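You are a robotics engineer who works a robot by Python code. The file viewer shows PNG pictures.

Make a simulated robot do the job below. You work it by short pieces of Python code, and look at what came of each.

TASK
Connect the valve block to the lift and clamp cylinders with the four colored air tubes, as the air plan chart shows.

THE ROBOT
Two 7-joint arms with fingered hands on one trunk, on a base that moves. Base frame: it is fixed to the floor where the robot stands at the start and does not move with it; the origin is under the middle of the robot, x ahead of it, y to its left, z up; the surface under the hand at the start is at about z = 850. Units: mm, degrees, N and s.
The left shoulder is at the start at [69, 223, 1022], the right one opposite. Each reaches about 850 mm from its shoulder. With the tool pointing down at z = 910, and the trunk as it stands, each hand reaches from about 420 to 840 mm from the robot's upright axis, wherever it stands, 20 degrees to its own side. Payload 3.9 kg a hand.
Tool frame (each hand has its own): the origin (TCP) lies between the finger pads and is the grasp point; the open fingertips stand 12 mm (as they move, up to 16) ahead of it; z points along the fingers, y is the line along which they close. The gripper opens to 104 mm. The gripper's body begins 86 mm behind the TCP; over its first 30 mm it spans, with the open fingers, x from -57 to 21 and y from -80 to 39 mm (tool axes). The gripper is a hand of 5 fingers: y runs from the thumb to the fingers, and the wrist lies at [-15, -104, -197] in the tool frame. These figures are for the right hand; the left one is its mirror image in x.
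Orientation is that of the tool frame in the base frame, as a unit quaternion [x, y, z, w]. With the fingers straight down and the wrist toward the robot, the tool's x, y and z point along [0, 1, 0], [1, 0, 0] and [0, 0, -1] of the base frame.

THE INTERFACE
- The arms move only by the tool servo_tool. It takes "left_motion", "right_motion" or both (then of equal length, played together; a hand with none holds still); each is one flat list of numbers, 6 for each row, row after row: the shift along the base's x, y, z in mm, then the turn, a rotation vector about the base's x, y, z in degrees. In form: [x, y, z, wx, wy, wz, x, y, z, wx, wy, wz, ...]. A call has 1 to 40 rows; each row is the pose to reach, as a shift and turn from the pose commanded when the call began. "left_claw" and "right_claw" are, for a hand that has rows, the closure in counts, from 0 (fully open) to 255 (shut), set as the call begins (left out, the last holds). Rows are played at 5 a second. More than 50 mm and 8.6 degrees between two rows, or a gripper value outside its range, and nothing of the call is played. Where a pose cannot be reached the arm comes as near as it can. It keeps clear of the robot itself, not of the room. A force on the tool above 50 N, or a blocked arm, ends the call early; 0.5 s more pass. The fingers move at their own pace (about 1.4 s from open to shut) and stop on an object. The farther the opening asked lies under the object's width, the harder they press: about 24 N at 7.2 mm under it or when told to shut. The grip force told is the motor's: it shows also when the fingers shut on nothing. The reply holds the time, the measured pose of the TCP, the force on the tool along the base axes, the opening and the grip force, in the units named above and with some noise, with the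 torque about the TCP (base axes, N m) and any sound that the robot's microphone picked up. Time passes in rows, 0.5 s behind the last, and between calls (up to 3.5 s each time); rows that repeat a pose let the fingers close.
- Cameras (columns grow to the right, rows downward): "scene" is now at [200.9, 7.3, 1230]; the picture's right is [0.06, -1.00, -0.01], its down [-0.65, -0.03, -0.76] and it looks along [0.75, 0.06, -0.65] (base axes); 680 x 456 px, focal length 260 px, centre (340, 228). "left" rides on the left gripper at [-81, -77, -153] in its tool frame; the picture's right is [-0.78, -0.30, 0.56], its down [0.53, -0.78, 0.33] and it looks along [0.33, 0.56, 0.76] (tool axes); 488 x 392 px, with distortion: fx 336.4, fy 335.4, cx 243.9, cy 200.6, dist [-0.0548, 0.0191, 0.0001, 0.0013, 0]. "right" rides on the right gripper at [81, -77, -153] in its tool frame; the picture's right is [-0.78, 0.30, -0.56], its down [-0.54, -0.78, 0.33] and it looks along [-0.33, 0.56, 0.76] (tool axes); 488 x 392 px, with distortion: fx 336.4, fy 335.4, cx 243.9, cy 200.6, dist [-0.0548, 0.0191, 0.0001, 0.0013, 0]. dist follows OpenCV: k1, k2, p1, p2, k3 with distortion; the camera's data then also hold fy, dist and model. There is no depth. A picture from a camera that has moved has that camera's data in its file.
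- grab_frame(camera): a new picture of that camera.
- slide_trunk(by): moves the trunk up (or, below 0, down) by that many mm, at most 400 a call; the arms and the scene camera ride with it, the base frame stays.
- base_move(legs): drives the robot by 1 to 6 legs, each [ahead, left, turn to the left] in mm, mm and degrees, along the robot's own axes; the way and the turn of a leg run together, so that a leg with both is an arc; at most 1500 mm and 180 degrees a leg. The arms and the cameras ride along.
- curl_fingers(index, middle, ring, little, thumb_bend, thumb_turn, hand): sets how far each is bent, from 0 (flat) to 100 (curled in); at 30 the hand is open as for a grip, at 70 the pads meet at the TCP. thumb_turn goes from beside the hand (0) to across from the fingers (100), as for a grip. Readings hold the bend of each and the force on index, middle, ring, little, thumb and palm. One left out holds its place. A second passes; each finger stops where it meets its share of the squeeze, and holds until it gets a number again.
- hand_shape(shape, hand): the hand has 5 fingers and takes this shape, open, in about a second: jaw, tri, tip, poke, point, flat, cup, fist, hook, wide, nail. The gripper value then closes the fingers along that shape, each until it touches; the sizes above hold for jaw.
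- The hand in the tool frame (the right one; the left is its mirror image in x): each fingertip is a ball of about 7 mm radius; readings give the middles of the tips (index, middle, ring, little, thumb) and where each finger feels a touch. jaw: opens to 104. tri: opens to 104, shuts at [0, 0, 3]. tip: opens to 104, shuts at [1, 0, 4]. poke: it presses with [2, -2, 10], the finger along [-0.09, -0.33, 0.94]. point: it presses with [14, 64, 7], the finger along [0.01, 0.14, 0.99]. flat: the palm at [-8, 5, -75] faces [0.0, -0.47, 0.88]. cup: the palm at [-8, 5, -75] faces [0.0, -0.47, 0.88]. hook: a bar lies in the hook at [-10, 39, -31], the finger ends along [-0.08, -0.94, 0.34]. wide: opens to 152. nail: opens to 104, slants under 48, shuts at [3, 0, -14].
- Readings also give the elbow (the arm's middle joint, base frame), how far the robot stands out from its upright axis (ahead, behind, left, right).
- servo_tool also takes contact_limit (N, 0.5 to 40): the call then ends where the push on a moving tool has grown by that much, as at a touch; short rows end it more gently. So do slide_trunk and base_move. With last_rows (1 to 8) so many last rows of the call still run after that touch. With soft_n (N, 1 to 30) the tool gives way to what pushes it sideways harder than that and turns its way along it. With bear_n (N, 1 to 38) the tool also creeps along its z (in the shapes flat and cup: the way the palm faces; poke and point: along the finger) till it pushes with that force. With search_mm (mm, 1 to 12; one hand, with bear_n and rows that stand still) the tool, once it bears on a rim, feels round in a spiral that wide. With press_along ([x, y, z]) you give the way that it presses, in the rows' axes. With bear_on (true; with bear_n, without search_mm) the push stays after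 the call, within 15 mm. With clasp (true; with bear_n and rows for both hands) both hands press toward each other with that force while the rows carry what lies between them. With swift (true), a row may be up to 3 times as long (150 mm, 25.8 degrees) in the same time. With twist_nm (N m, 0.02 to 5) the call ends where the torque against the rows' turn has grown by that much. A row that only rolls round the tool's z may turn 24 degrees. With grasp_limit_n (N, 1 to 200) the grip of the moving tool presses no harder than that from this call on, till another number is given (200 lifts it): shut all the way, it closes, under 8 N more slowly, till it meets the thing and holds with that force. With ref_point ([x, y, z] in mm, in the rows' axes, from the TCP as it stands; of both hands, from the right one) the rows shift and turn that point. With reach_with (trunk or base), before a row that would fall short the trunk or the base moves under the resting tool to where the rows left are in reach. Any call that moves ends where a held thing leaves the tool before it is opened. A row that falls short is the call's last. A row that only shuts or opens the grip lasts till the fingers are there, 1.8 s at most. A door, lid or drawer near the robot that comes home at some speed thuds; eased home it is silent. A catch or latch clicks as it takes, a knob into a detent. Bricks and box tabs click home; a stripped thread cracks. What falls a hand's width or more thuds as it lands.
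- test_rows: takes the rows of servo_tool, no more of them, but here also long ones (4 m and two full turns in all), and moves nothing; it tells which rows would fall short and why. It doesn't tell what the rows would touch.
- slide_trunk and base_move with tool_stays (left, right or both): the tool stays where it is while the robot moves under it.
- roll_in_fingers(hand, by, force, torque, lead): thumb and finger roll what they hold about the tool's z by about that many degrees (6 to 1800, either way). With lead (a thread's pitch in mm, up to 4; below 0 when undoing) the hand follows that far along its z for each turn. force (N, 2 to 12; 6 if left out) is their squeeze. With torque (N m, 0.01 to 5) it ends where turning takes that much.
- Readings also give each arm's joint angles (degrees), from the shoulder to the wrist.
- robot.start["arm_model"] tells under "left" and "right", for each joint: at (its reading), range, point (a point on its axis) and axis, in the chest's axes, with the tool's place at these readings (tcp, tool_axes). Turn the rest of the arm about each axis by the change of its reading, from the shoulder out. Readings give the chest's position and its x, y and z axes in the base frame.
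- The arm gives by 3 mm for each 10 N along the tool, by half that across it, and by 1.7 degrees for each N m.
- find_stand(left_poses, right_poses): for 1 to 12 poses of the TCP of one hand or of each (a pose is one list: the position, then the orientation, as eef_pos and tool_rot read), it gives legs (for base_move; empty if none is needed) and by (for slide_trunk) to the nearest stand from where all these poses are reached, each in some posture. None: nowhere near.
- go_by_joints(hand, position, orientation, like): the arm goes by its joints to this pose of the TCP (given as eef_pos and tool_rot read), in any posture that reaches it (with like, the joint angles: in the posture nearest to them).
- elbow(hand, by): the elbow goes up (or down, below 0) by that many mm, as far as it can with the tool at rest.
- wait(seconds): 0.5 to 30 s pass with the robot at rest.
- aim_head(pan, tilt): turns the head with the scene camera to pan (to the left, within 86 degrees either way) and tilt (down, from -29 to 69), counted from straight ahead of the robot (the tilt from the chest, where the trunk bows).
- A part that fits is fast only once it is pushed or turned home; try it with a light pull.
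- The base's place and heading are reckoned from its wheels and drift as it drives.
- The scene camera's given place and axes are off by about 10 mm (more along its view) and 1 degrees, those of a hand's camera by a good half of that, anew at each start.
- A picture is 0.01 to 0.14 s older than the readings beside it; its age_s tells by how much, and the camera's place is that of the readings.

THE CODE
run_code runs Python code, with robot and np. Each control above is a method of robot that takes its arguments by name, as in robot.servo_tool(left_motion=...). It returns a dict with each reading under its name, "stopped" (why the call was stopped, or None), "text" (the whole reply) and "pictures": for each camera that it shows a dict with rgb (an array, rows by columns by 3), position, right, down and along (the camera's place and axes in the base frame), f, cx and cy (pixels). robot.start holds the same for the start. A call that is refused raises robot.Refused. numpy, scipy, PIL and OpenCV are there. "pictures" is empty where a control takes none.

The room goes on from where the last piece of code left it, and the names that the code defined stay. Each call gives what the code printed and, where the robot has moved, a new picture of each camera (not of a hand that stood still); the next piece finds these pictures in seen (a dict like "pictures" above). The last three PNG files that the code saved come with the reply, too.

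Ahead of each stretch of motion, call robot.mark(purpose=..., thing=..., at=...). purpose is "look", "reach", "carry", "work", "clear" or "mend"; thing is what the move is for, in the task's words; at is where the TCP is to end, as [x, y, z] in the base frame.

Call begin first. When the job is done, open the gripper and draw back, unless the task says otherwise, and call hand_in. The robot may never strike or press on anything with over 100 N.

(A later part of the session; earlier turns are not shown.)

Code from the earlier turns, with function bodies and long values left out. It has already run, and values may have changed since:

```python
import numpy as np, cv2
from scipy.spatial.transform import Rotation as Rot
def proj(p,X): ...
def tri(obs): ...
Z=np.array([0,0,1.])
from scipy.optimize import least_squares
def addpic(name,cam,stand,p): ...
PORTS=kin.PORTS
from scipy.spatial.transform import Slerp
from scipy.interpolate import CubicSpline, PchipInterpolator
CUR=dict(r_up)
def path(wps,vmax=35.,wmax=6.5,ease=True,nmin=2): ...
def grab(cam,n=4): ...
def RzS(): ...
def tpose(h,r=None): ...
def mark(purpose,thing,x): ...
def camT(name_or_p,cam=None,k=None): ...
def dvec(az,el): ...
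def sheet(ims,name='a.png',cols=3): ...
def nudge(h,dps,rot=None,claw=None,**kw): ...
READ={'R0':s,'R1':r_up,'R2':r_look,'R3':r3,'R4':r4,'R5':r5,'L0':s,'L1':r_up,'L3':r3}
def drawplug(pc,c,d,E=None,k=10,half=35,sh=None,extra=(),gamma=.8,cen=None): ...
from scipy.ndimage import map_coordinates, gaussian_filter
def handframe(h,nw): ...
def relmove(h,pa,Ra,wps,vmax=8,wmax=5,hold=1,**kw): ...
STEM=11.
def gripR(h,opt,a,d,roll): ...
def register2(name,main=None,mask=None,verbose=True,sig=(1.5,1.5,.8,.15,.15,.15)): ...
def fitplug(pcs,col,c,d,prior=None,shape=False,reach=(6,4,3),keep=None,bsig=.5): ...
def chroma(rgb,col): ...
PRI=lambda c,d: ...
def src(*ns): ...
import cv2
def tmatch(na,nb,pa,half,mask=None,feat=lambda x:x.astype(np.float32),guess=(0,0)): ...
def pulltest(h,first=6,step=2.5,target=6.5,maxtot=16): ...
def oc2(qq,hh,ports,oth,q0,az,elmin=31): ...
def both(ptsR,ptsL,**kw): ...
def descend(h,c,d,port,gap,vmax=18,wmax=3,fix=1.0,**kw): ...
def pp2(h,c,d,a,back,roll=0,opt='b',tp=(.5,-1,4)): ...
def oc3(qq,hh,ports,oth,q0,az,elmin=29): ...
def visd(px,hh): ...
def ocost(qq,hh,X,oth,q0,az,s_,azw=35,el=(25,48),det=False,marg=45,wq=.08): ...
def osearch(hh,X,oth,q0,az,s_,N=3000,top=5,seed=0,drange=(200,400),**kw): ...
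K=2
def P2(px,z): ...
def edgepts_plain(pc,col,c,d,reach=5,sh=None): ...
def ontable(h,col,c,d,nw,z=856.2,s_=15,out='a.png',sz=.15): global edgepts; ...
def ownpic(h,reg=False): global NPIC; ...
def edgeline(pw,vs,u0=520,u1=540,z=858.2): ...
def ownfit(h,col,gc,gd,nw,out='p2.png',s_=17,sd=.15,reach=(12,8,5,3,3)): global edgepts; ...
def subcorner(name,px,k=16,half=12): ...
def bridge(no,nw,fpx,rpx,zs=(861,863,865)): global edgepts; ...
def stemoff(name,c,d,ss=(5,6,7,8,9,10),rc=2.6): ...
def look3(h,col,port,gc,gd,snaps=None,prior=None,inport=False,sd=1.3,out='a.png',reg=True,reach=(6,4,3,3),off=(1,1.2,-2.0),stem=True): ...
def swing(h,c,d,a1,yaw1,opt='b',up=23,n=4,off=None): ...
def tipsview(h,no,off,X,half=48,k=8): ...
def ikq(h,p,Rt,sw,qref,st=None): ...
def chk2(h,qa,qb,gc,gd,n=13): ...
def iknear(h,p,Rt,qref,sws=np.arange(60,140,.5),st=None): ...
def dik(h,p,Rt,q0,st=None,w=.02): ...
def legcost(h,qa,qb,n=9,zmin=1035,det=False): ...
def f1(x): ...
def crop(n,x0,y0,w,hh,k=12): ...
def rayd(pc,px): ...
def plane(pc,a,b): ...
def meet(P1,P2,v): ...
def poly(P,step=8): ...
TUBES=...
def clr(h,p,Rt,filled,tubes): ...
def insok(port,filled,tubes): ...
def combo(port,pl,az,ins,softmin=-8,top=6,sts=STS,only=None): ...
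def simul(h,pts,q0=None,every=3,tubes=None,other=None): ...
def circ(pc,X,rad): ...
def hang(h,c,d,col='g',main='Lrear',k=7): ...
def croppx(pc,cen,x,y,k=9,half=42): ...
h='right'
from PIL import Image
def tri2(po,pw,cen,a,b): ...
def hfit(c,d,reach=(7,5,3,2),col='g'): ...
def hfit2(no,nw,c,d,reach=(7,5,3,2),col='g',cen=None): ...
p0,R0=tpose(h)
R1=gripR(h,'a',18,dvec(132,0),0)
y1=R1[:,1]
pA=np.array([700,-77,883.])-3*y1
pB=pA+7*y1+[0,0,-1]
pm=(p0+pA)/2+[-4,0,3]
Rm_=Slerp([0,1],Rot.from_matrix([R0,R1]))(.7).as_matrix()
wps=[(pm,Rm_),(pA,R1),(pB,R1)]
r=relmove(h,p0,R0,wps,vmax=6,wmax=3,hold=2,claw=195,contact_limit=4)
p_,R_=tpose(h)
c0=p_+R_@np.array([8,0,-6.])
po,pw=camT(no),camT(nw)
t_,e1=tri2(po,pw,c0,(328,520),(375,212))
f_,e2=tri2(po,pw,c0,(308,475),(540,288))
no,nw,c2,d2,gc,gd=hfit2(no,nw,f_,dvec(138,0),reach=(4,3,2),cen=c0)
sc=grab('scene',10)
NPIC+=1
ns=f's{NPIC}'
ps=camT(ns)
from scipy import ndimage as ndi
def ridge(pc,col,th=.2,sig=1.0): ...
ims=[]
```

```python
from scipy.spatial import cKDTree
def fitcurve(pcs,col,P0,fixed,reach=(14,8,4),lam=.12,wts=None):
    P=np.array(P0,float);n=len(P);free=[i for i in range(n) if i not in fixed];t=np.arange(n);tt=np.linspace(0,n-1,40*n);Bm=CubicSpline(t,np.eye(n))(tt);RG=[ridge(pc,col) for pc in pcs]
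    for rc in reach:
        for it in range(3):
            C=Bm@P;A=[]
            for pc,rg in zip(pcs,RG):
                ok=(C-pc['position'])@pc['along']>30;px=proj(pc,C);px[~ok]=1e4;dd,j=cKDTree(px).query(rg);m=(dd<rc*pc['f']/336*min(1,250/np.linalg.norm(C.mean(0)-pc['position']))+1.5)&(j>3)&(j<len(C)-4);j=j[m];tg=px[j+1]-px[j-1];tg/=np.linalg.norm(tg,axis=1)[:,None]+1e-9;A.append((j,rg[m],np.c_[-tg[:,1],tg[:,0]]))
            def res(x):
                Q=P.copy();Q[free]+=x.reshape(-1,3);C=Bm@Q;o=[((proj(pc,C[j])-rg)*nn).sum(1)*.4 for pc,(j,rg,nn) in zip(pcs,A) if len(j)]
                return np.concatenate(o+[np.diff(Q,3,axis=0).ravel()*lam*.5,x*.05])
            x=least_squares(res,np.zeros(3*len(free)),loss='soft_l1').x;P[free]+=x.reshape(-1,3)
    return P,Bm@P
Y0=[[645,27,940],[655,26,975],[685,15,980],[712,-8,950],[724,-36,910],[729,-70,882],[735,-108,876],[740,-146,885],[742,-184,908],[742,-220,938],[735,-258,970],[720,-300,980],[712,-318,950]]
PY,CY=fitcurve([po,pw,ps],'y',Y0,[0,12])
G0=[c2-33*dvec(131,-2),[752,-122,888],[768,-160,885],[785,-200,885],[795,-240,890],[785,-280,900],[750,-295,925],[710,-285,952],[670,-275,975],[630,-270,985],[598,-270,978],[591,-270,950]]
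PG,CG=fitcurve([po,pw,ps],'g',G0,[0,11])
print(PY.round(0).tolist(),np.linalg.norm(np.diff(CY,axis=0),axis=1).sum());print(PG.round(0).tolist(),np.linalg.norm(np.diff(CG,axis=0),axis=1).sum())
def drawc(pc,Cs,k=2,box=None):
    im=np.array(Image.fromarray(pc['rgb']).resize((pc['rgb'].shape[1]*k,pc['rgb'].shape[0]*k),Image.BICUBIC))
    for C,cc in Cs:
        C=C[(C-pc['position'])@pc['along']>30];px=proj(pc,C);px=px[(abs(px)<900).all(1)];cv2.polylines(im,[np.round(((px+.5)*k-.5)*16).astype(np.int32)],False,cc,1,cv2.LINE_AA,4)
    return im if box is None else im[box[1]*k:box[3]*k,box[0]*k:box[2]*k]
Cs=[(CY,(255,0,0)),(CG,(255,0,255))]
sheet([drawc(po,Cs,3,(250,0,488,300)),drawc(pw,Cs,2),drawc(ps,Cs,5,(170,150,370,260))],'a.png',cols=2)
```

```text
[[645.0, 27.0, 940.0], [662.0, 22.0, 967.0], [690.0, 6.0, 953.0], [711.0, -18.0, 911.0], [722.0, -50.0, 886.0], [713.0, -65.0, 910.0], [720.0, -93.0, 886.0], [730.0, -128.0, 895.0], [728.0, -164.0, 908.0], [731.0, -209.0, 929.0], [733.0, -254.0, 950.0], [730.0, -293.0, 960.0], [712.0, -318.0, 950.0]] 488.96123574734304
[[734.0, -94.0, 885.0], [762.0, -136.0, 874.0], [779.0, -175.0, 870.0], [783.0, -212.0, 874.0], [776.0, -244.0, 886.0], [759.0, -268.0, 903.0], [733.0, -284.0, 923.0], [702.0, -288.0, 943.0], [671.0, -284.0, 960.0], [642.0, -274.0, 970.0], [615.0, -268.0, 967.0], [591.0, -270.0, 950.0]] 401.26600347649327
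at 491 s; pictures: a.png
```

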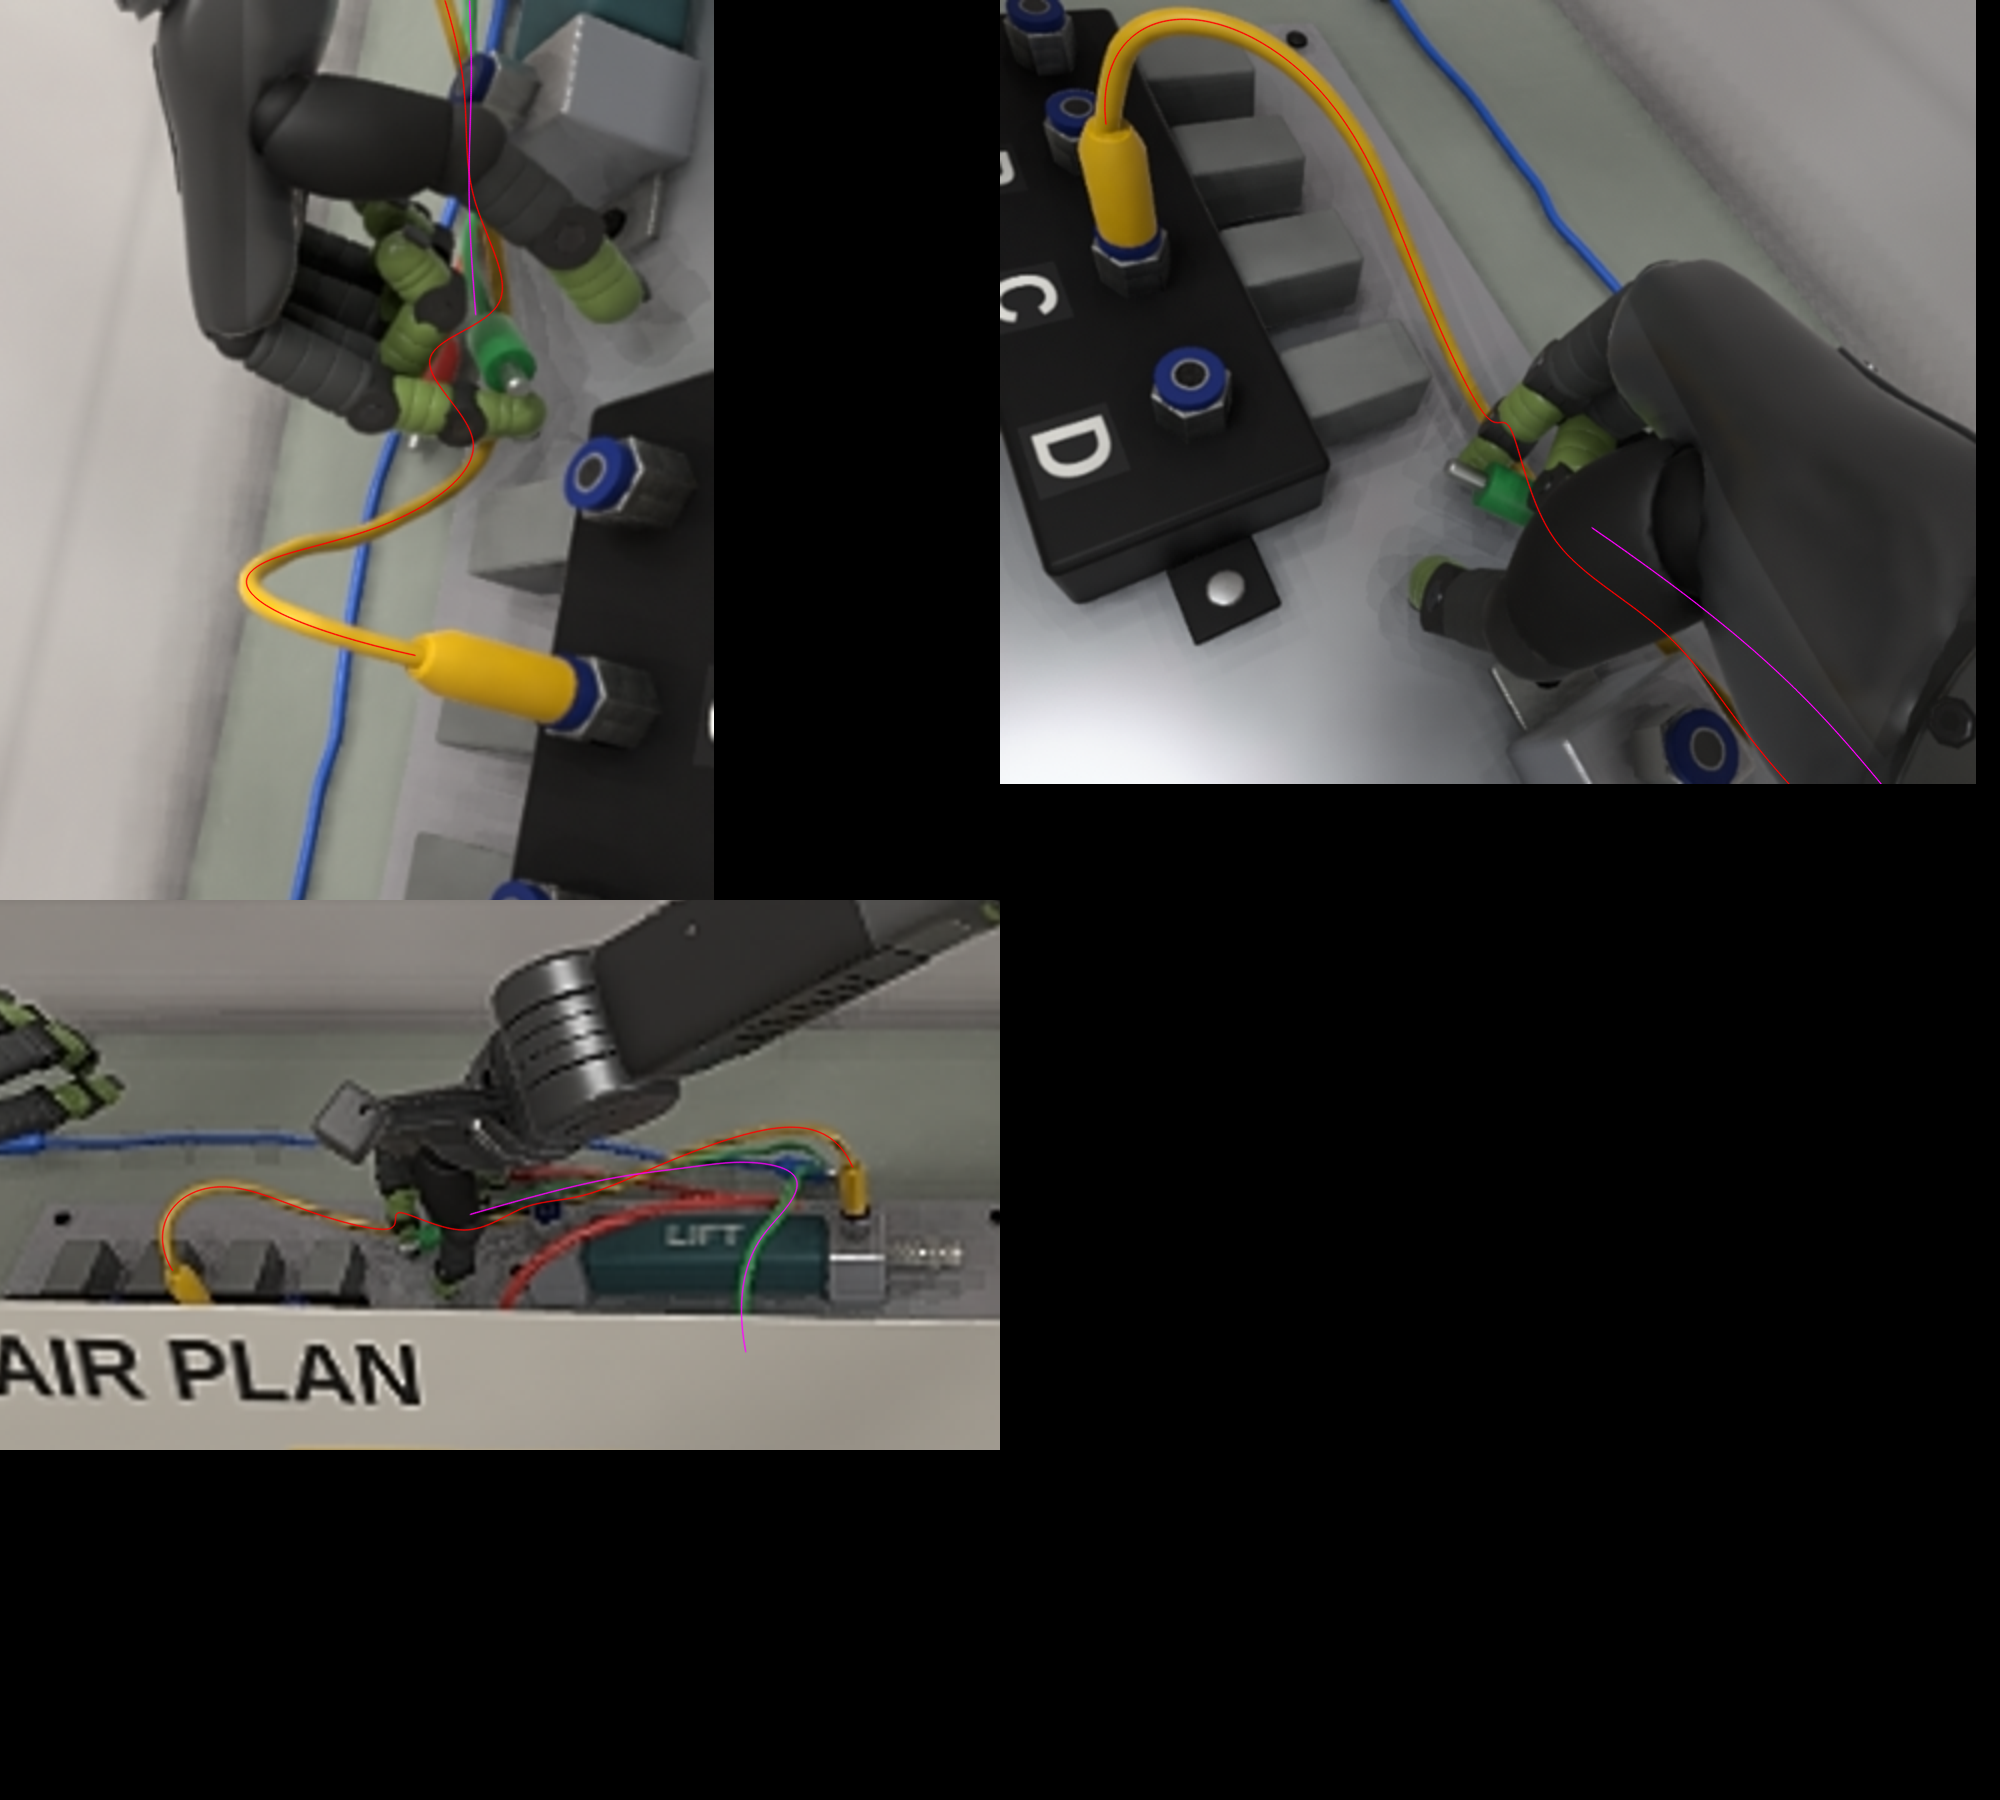

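```python
p0,R0=tpose(h);fw=dvec(140,0)
pA=p0+16*fw+[0,0,-1];pB=pA+2*fw+[0,0,17]
wps=[(pA,R0),(pB,R0)]
o=simul(h,path([(p0,R0)]+wps,5,3),every=0,tubes=[TUBES['r']])
mark('mend','green tube plug',pB)
pts=path([(p0,R0),(pA,R0)],5,3,ease=False)+path([(pA,R0),(pB,R0)],6,3,ease=False);pts+=[pts[-1]]*2
r=nudge(h,[p-p0 for p,Rm in pts])
c0=np.array([718,-75,884.]);no,nw,_,_,_,_=hfit(c0,dvec(128,0),reach=None)
po,pw=camT(no),camT(nw)
Image.fromarray(po['rgb']).crop((330,0,488,200)).resize((948,1200),Image.BICUBIC).rotate(-90,expand=True).save('o.png')
```

```text
rows 9 min [ 70.82 101.56  10.35  27.99  94.86] limit margin [ 83.64  66.21  26.31  57.1  116.37  89.71  84.6 ]
t 493.3 stopped: None | trunk [-385.0, 7.0] chest [ 127.1  -343.52 1268.6 ]
right T [686.99 -63.68 898.8 ] F(t) [1.31 0.73 0.2 ] Tq [-0.01, -0.01, -0.01] w 24.9 gf 0.0 ff [0.1, 0.1, 0.0, 0.0, 0.0, 0.1] 
    q [86.3, 44.2, -119.1, 87.4, 47.9, -25.9, 85.8] sw 113 clear 78
  >> left_mean force : [0.16, 0.43, -0.2]
  >> right_mean force : [-0.16, -0.24, 0.41]
  >> right joints allow a turn about the tool's z of : [130.0, -90.0]
o177 w177 front [718. -75. 884.] az 128.0 el 0.0 in hand [-31.19  14.71   4.27] [0.95 0.07 0.31] tips [-0.7 18.5  4.4] [  0.1 -20.    2.6] ff [0.1, 0.1, 0.0, 0.0, 0.0, 0.1]
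outward of index 9.3, of thumb 11.3; pinch -28.0 behind the front
at 493 s; pictures: scene, right, a.png, o.png
```

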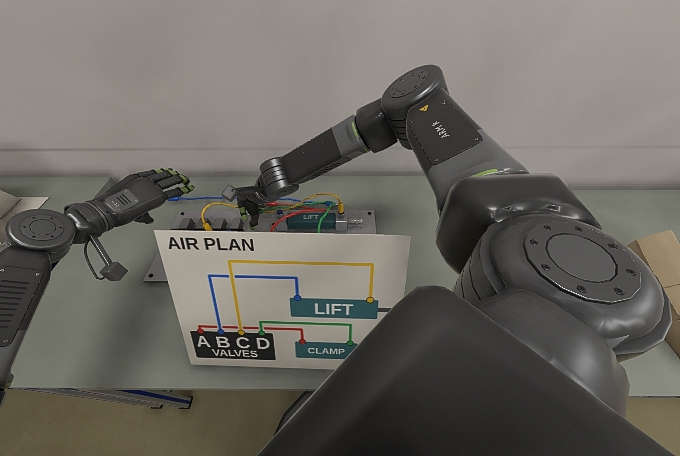

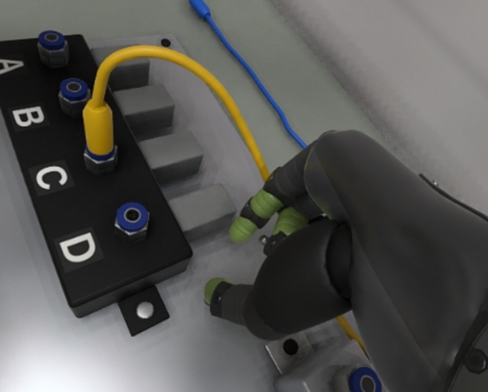

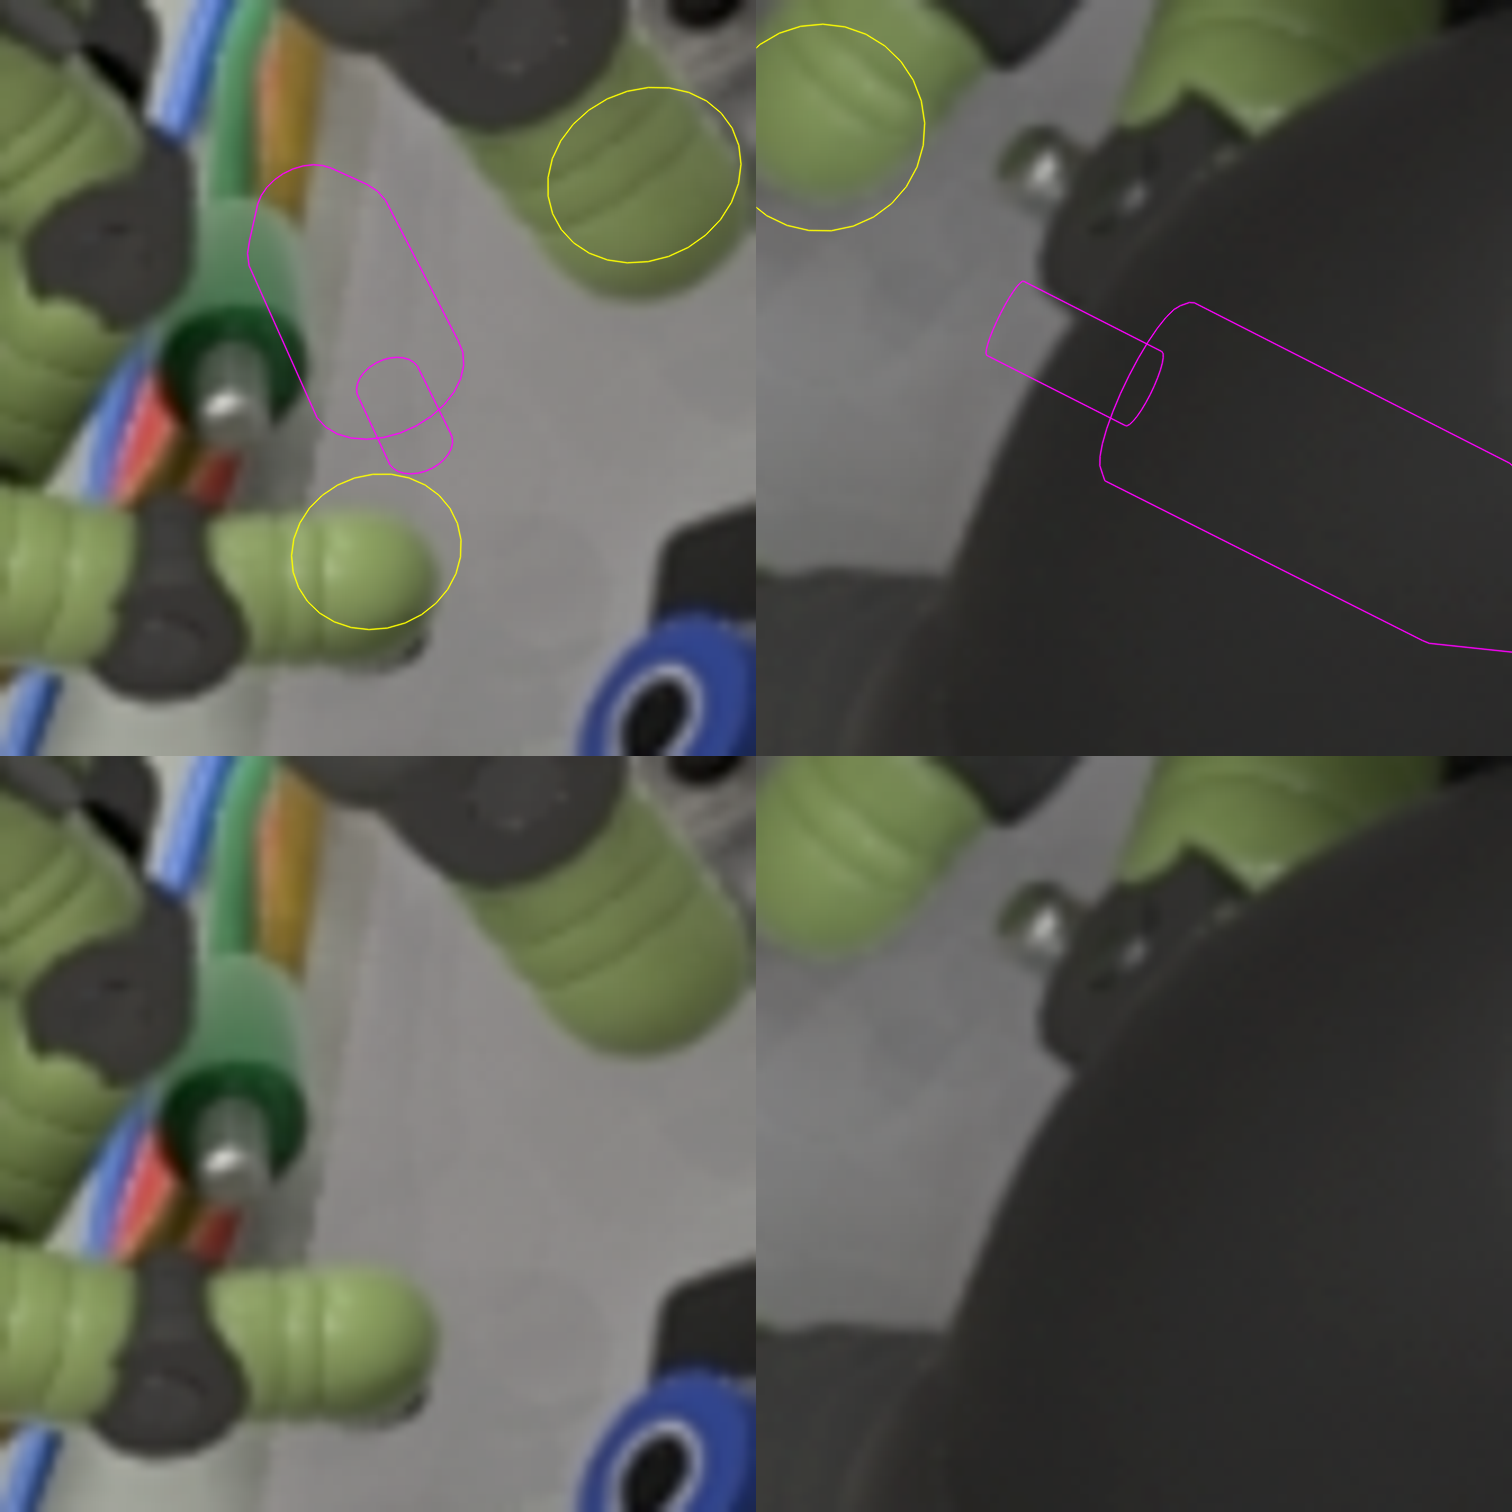

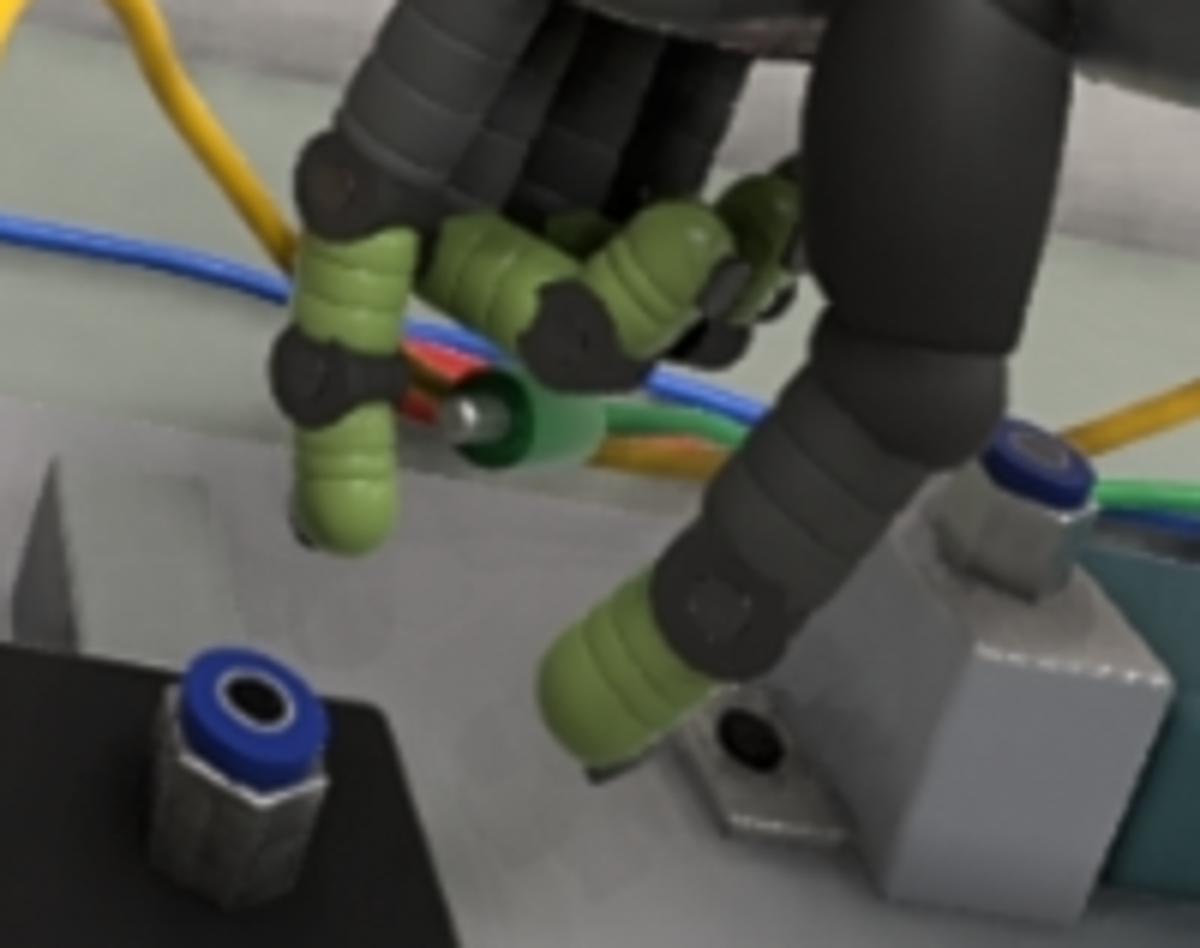

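```python
t_,e1=tri2(po,pw,c0,(232,418),(278,168));print(t_,e1)
pri=lambda c,d:(c+STEM*d-t_)/.5
dd=dvec(128,10)
c3,d3,_,E,info=fitplug([po],'g',t_-STEM*dd,dd,prior=pri,reach=(5,3,2));print(c3,d3,np.degrees(np.arctan2(d3[1],d3[0])),np.degrees(np.arcsin(d3[2])),info)
sc=grab('scene',10);NPIC+=1;ns=f's{NPIC}';addpic(ns,'scene',K,sc);READ[ns]=CUR;ps=camT(ns)
_ridge0=ridge
def ridge(pc,col,th=.2,sig=1.0):
    X=_ridge0(pc,col,th,sig)
    if col=='y' and len(X):
        f=pc['rgb'][X[:,1].astype(int),X[:,0].astype(int)].astype(float);X=X[(f[:,1]>.55*f[:,0])&(f[:,1]<.92*f[:,0])]
    return X
Y0=[[645,27,940],[660,24,972],[690,10,968],[715,-16,935],[726,-48,905],[731,-82,890],[735,-118,886],[738,-155,895],[740,-190,915],[740,-225,940],[735,-258,960],[728,-295,968],[712,-318,950]]
PY,CY=fitcurve([po,pw,ps],'y',Y0,[0,12],reach=(10,6,4),lam=.5);print(PY.round(0).tolist(),np.linalg.norm(np.diff(CY,axis=0),axis=1).sum())
Cs=[(CY,(255,0,0))]
sheet([drawplug(po,c3,d3,E[0],k=9,half=42,extra=[(CY[100:330],(255,0,0))],cen=c0),drawc(pw,Cs,2),drawc(po,Cs,3,(250,0,488,300)),drawc(ps,Cs,5,(170,150,370,260))],'a.png',cols=2)
```

```text
[707.46 -61.94 905.87] [0.43, 0.43]
[714.64 -69.73 902.89] [-0.64  0.71  0.28] 132.11180338089477 16.502923691510063 [(27, -0.38, 0.1)]
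[[645.0, 27.0, 940.0], [657.0, 25.0, 968.0], [680.0, 16.0, 971.0], [700.0, 1.0, 959.0], [717.0, -23.0, 931.0], [728.0, -55.0, 904.0], [733.0, -94.0, 890.0], [736.0, -139.0, 892.0], [738.0, -184.0, 909.0], [741.0, -227.0, 938.0], [739.0, -266.0, 957.0], [730.0, -297.0, 961.0], [712.0, -318.0, 950.0]] 463.98247067388445
at 493 s; pictures: a.png
```

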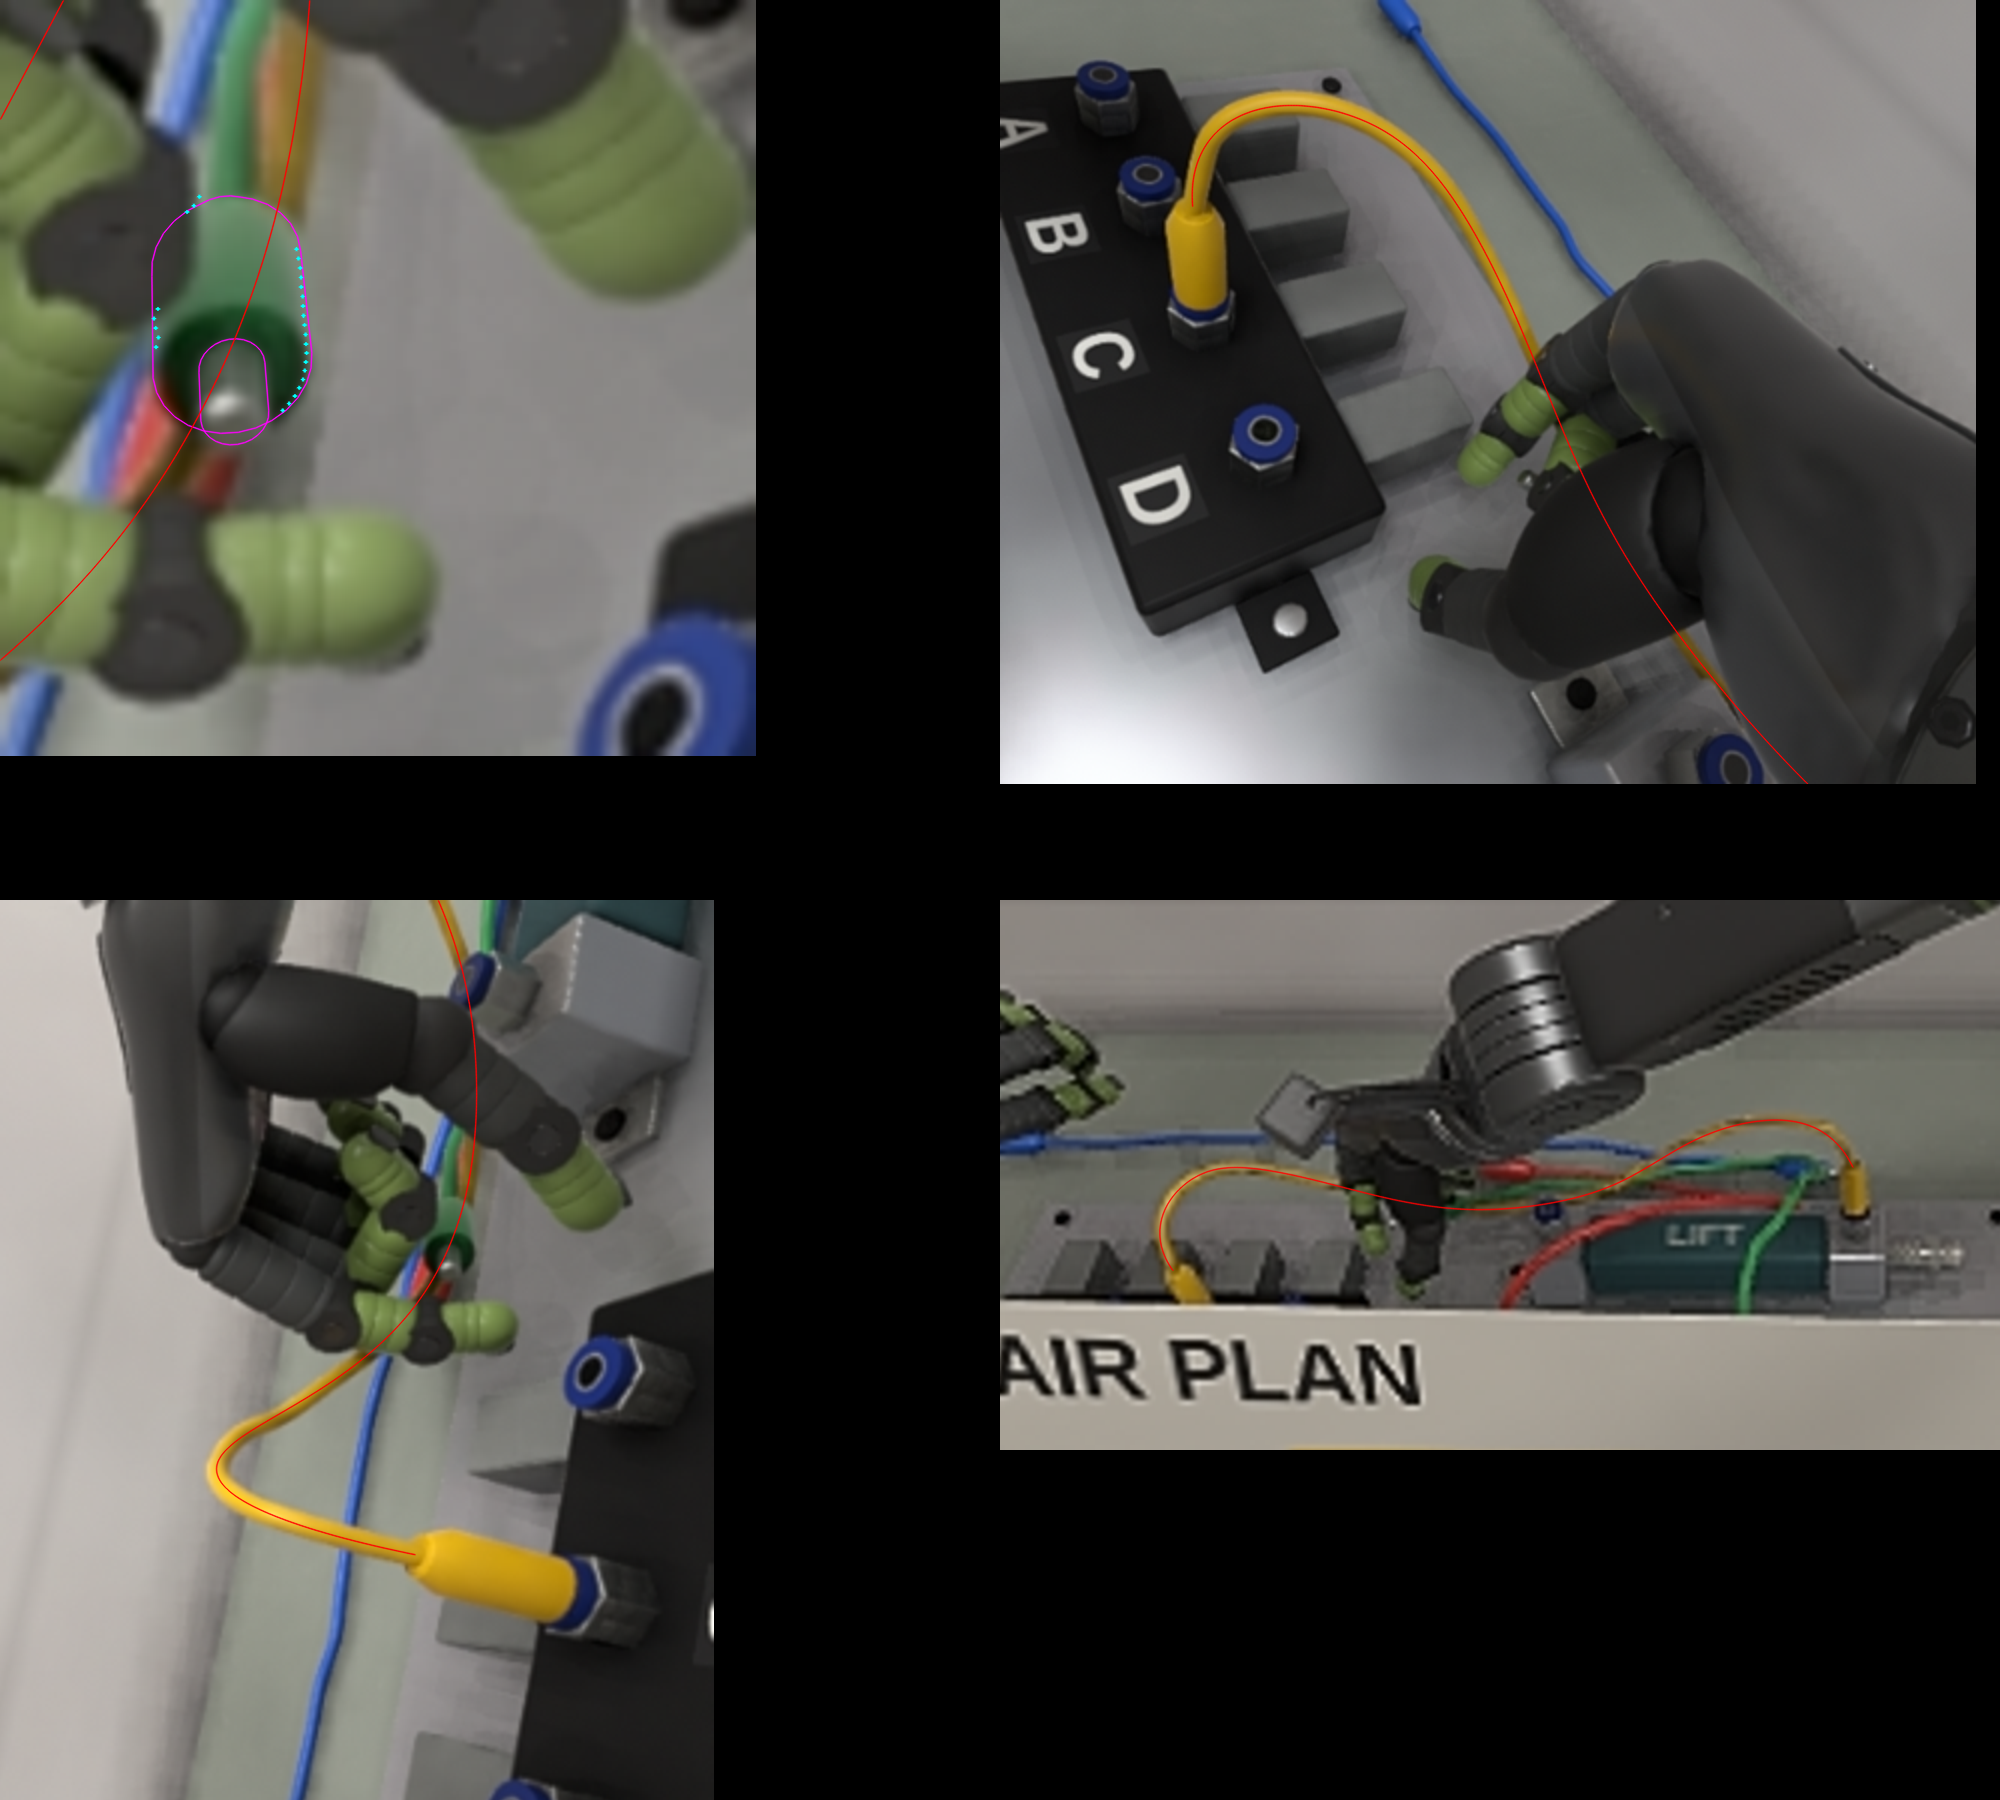

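```python
p_h,R_h=handframe(h,nw);f=np.array(CUR[h+'_fingertips']);ft=p_h+f@R_h.T
cen=ft[0]+[8,0,18]
sheet([drawplug(pc,None,None,None,k=7,half=55,extra=[(circ(pc,ft[0],6.5),(255,255,0))],cen=cen) for pc in (po,pw)]+[drawplug(ps,None,None,None,k=20,half=19,extra=[(circ(ps,ft[0],6.5),(255,255,0)),(CY,(255,0,0))],cen=np.array([725,-90,900.]))],'a.png',cols=2)
```

```text
at 493 s; pictures: a.png
```

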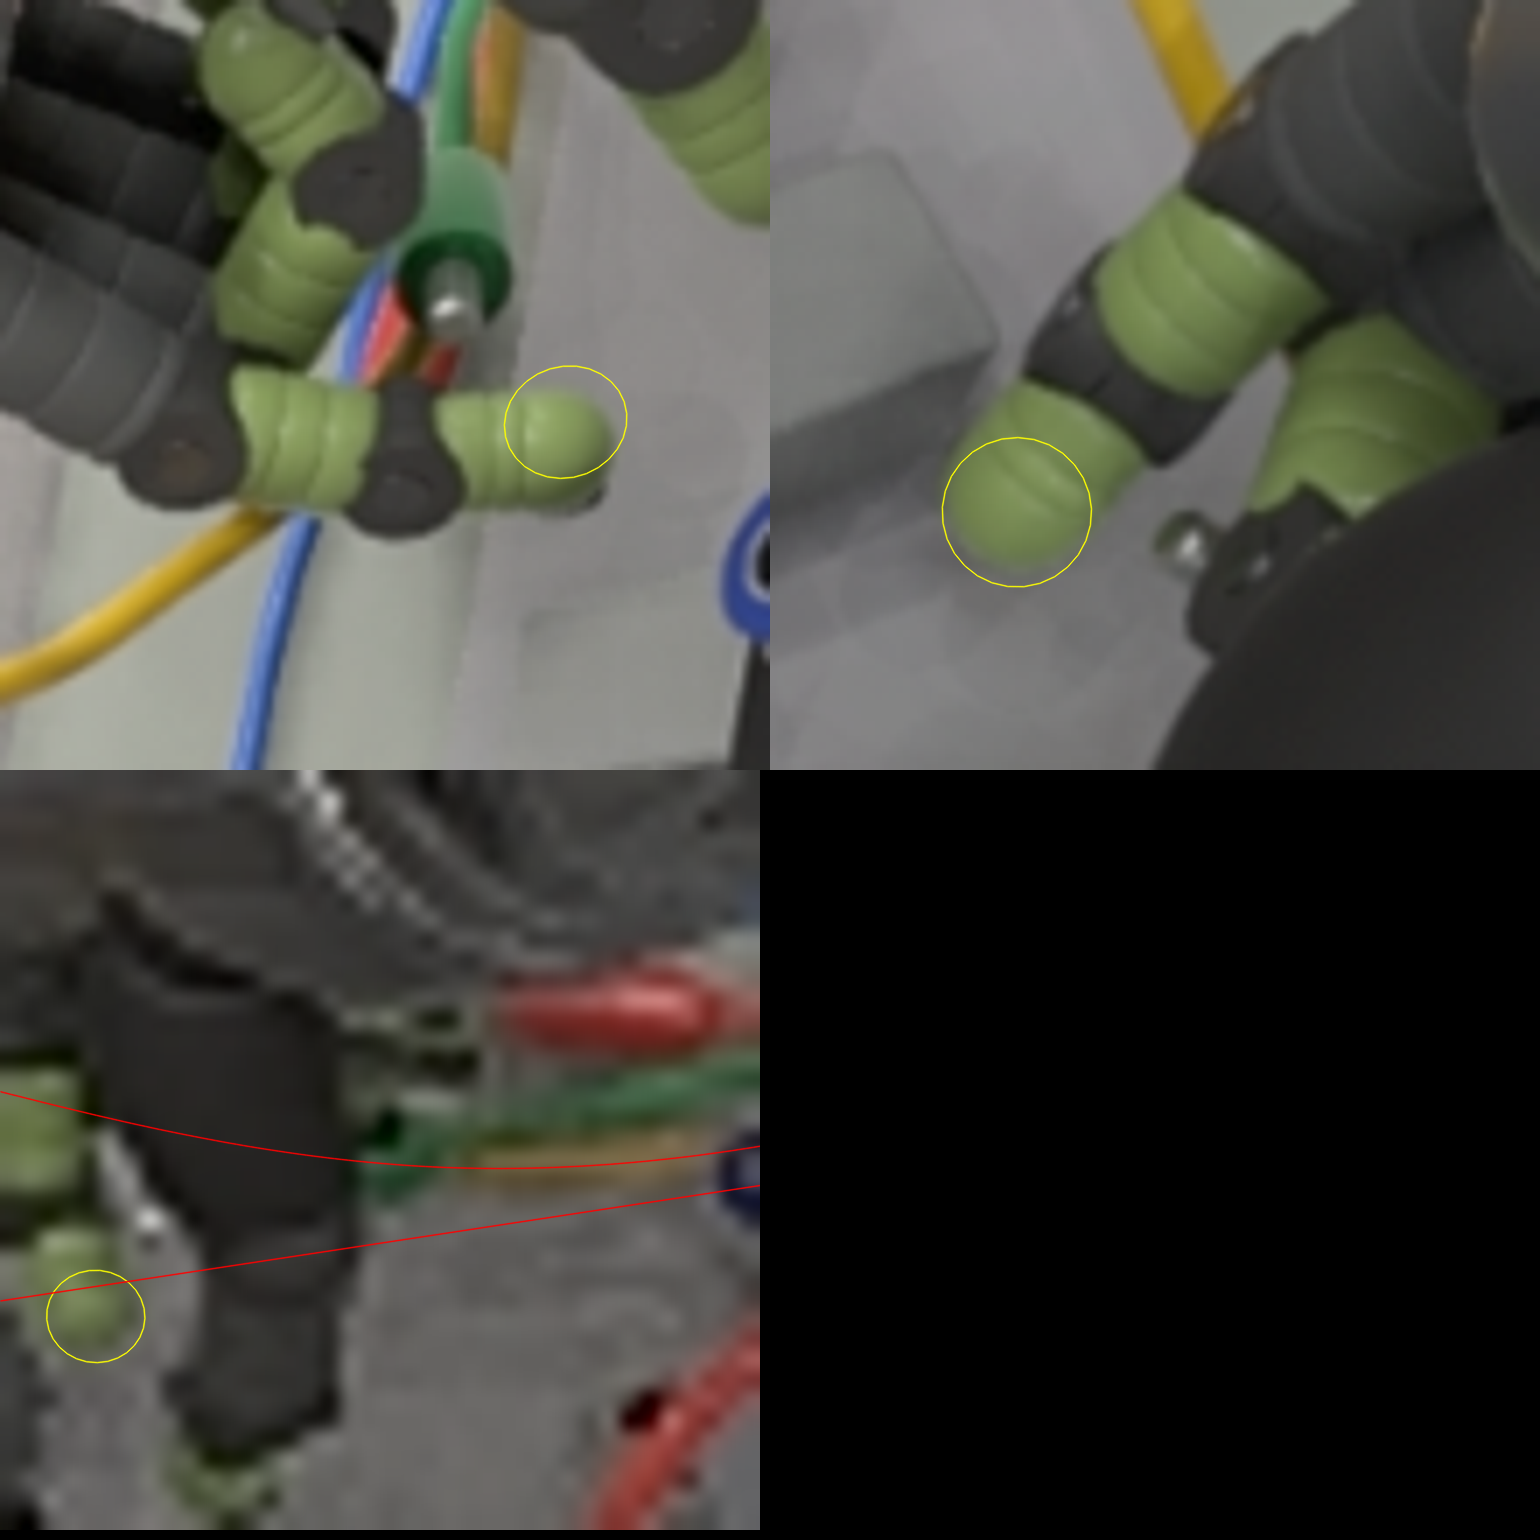

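```python
def tri3(po,pw,cen,a,b,k,half):
    return tri([(po,*croppx(po,cen,*a,k=k,half=half)),(pw,*croppx(pw,cen,*b,k=k,half=half))])
for nm,a_,b_ in (('tip',(552,448),(247,497)),('dip',(400,468),(362,352)),('pip',(180,440),(525,190))):
    X,e=tri3(po,pw,cen,a_,b_,7,55);print(nm,X,e,(X-p_h)@R_h)
print(f[0],p_h-tpose(h)[0])
```

```text
tip [703.25 -48.85 892.4 ] [0.8, 0.8] [-0.72 21.24  5.4 ]
dip [713.13 -44.57 905.34] [0.6, 0.6] [ 0.04 31.46 -7.96]
pip [720.83 -43.61 929.05] [1.9, 1.9] [  3.19  37.86 -31.86]
[-0.7 18.5  4.4] [ 1.13 -0.12 -1.06]
at 493 s; pictures: none, as the robot has not moved
```

```python
PY,CY=fitcurve([po,pw],'y',PY,[0,9,10,11,12],reach=(6,4,3),lam=.4);print(PY.round(0).tolist())
def plugframe(c,d):
    y=np.cross(d,Z);y/=np.linalg.norm(y);z=np.cross(y,d);return np.stack([-d,y,z],1)
Fm=plugframe(c3,d3);Q=(CY-c3)@Fm;m=(Q[:,0]>-25)&(Q[:,0]<70);print(Q[m][::6].round(1))
sheet([drawplug(po,c3,d3,None,k=9,half=42,extra=[(CY[100:330],(255,0,0))],cen=c0),drawc(pw,[(CY,(255,0,0))],3,(200,60,420,392))],'a.png',cols=2)
```

```text
[[645.0, 27.0, 940.0], [651.0, 26.0, 962.0], [664.0, 23.0, 970.0], [687.0, 12.0, 969.0], [707.0, -8.0, 948.0], [723.0, -37.0, 917.0], [731.0, -78.0, 894.0], [735.0, -128.0, 891.0], [738.0, -181.0, 907.0], [741.0, -227.0, 938.0], [739.0, -266.0, 957.0], [730.0, -297.0, 961.0], [712.0, -318.0, 950.0]]
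[[-24.6  29.2   9.7]
 [-19.   27.1   7. ]
 [-13.4  24.8   4.5]
 [ -7.8  22.2   2.2]
 [ -2.3  19.3   0.2]
 [  3.3  16.2  -1.5]
 [  8.8  12.8  -2.8]
 [ 14.3   9.3  -3.7]
 [ 19.9   5.5  -4.2]
 [ 25.4   1.6  -4.1]
 [ 30.9  -2.5  -3.6]
 [ 36.5  -6.7  -2.6]
 [ 41.9 -11.   -1.3]
 [ 47.4 -15.4   0.4]
 [ 52.8 -19.9   2.5]
 [ 58.2 -24.5   4.9]
 [ 63.5 -29.1   7.6]
 [ 68.7 -33.7  10.6]]
at 493 s; pictures: a.png
```

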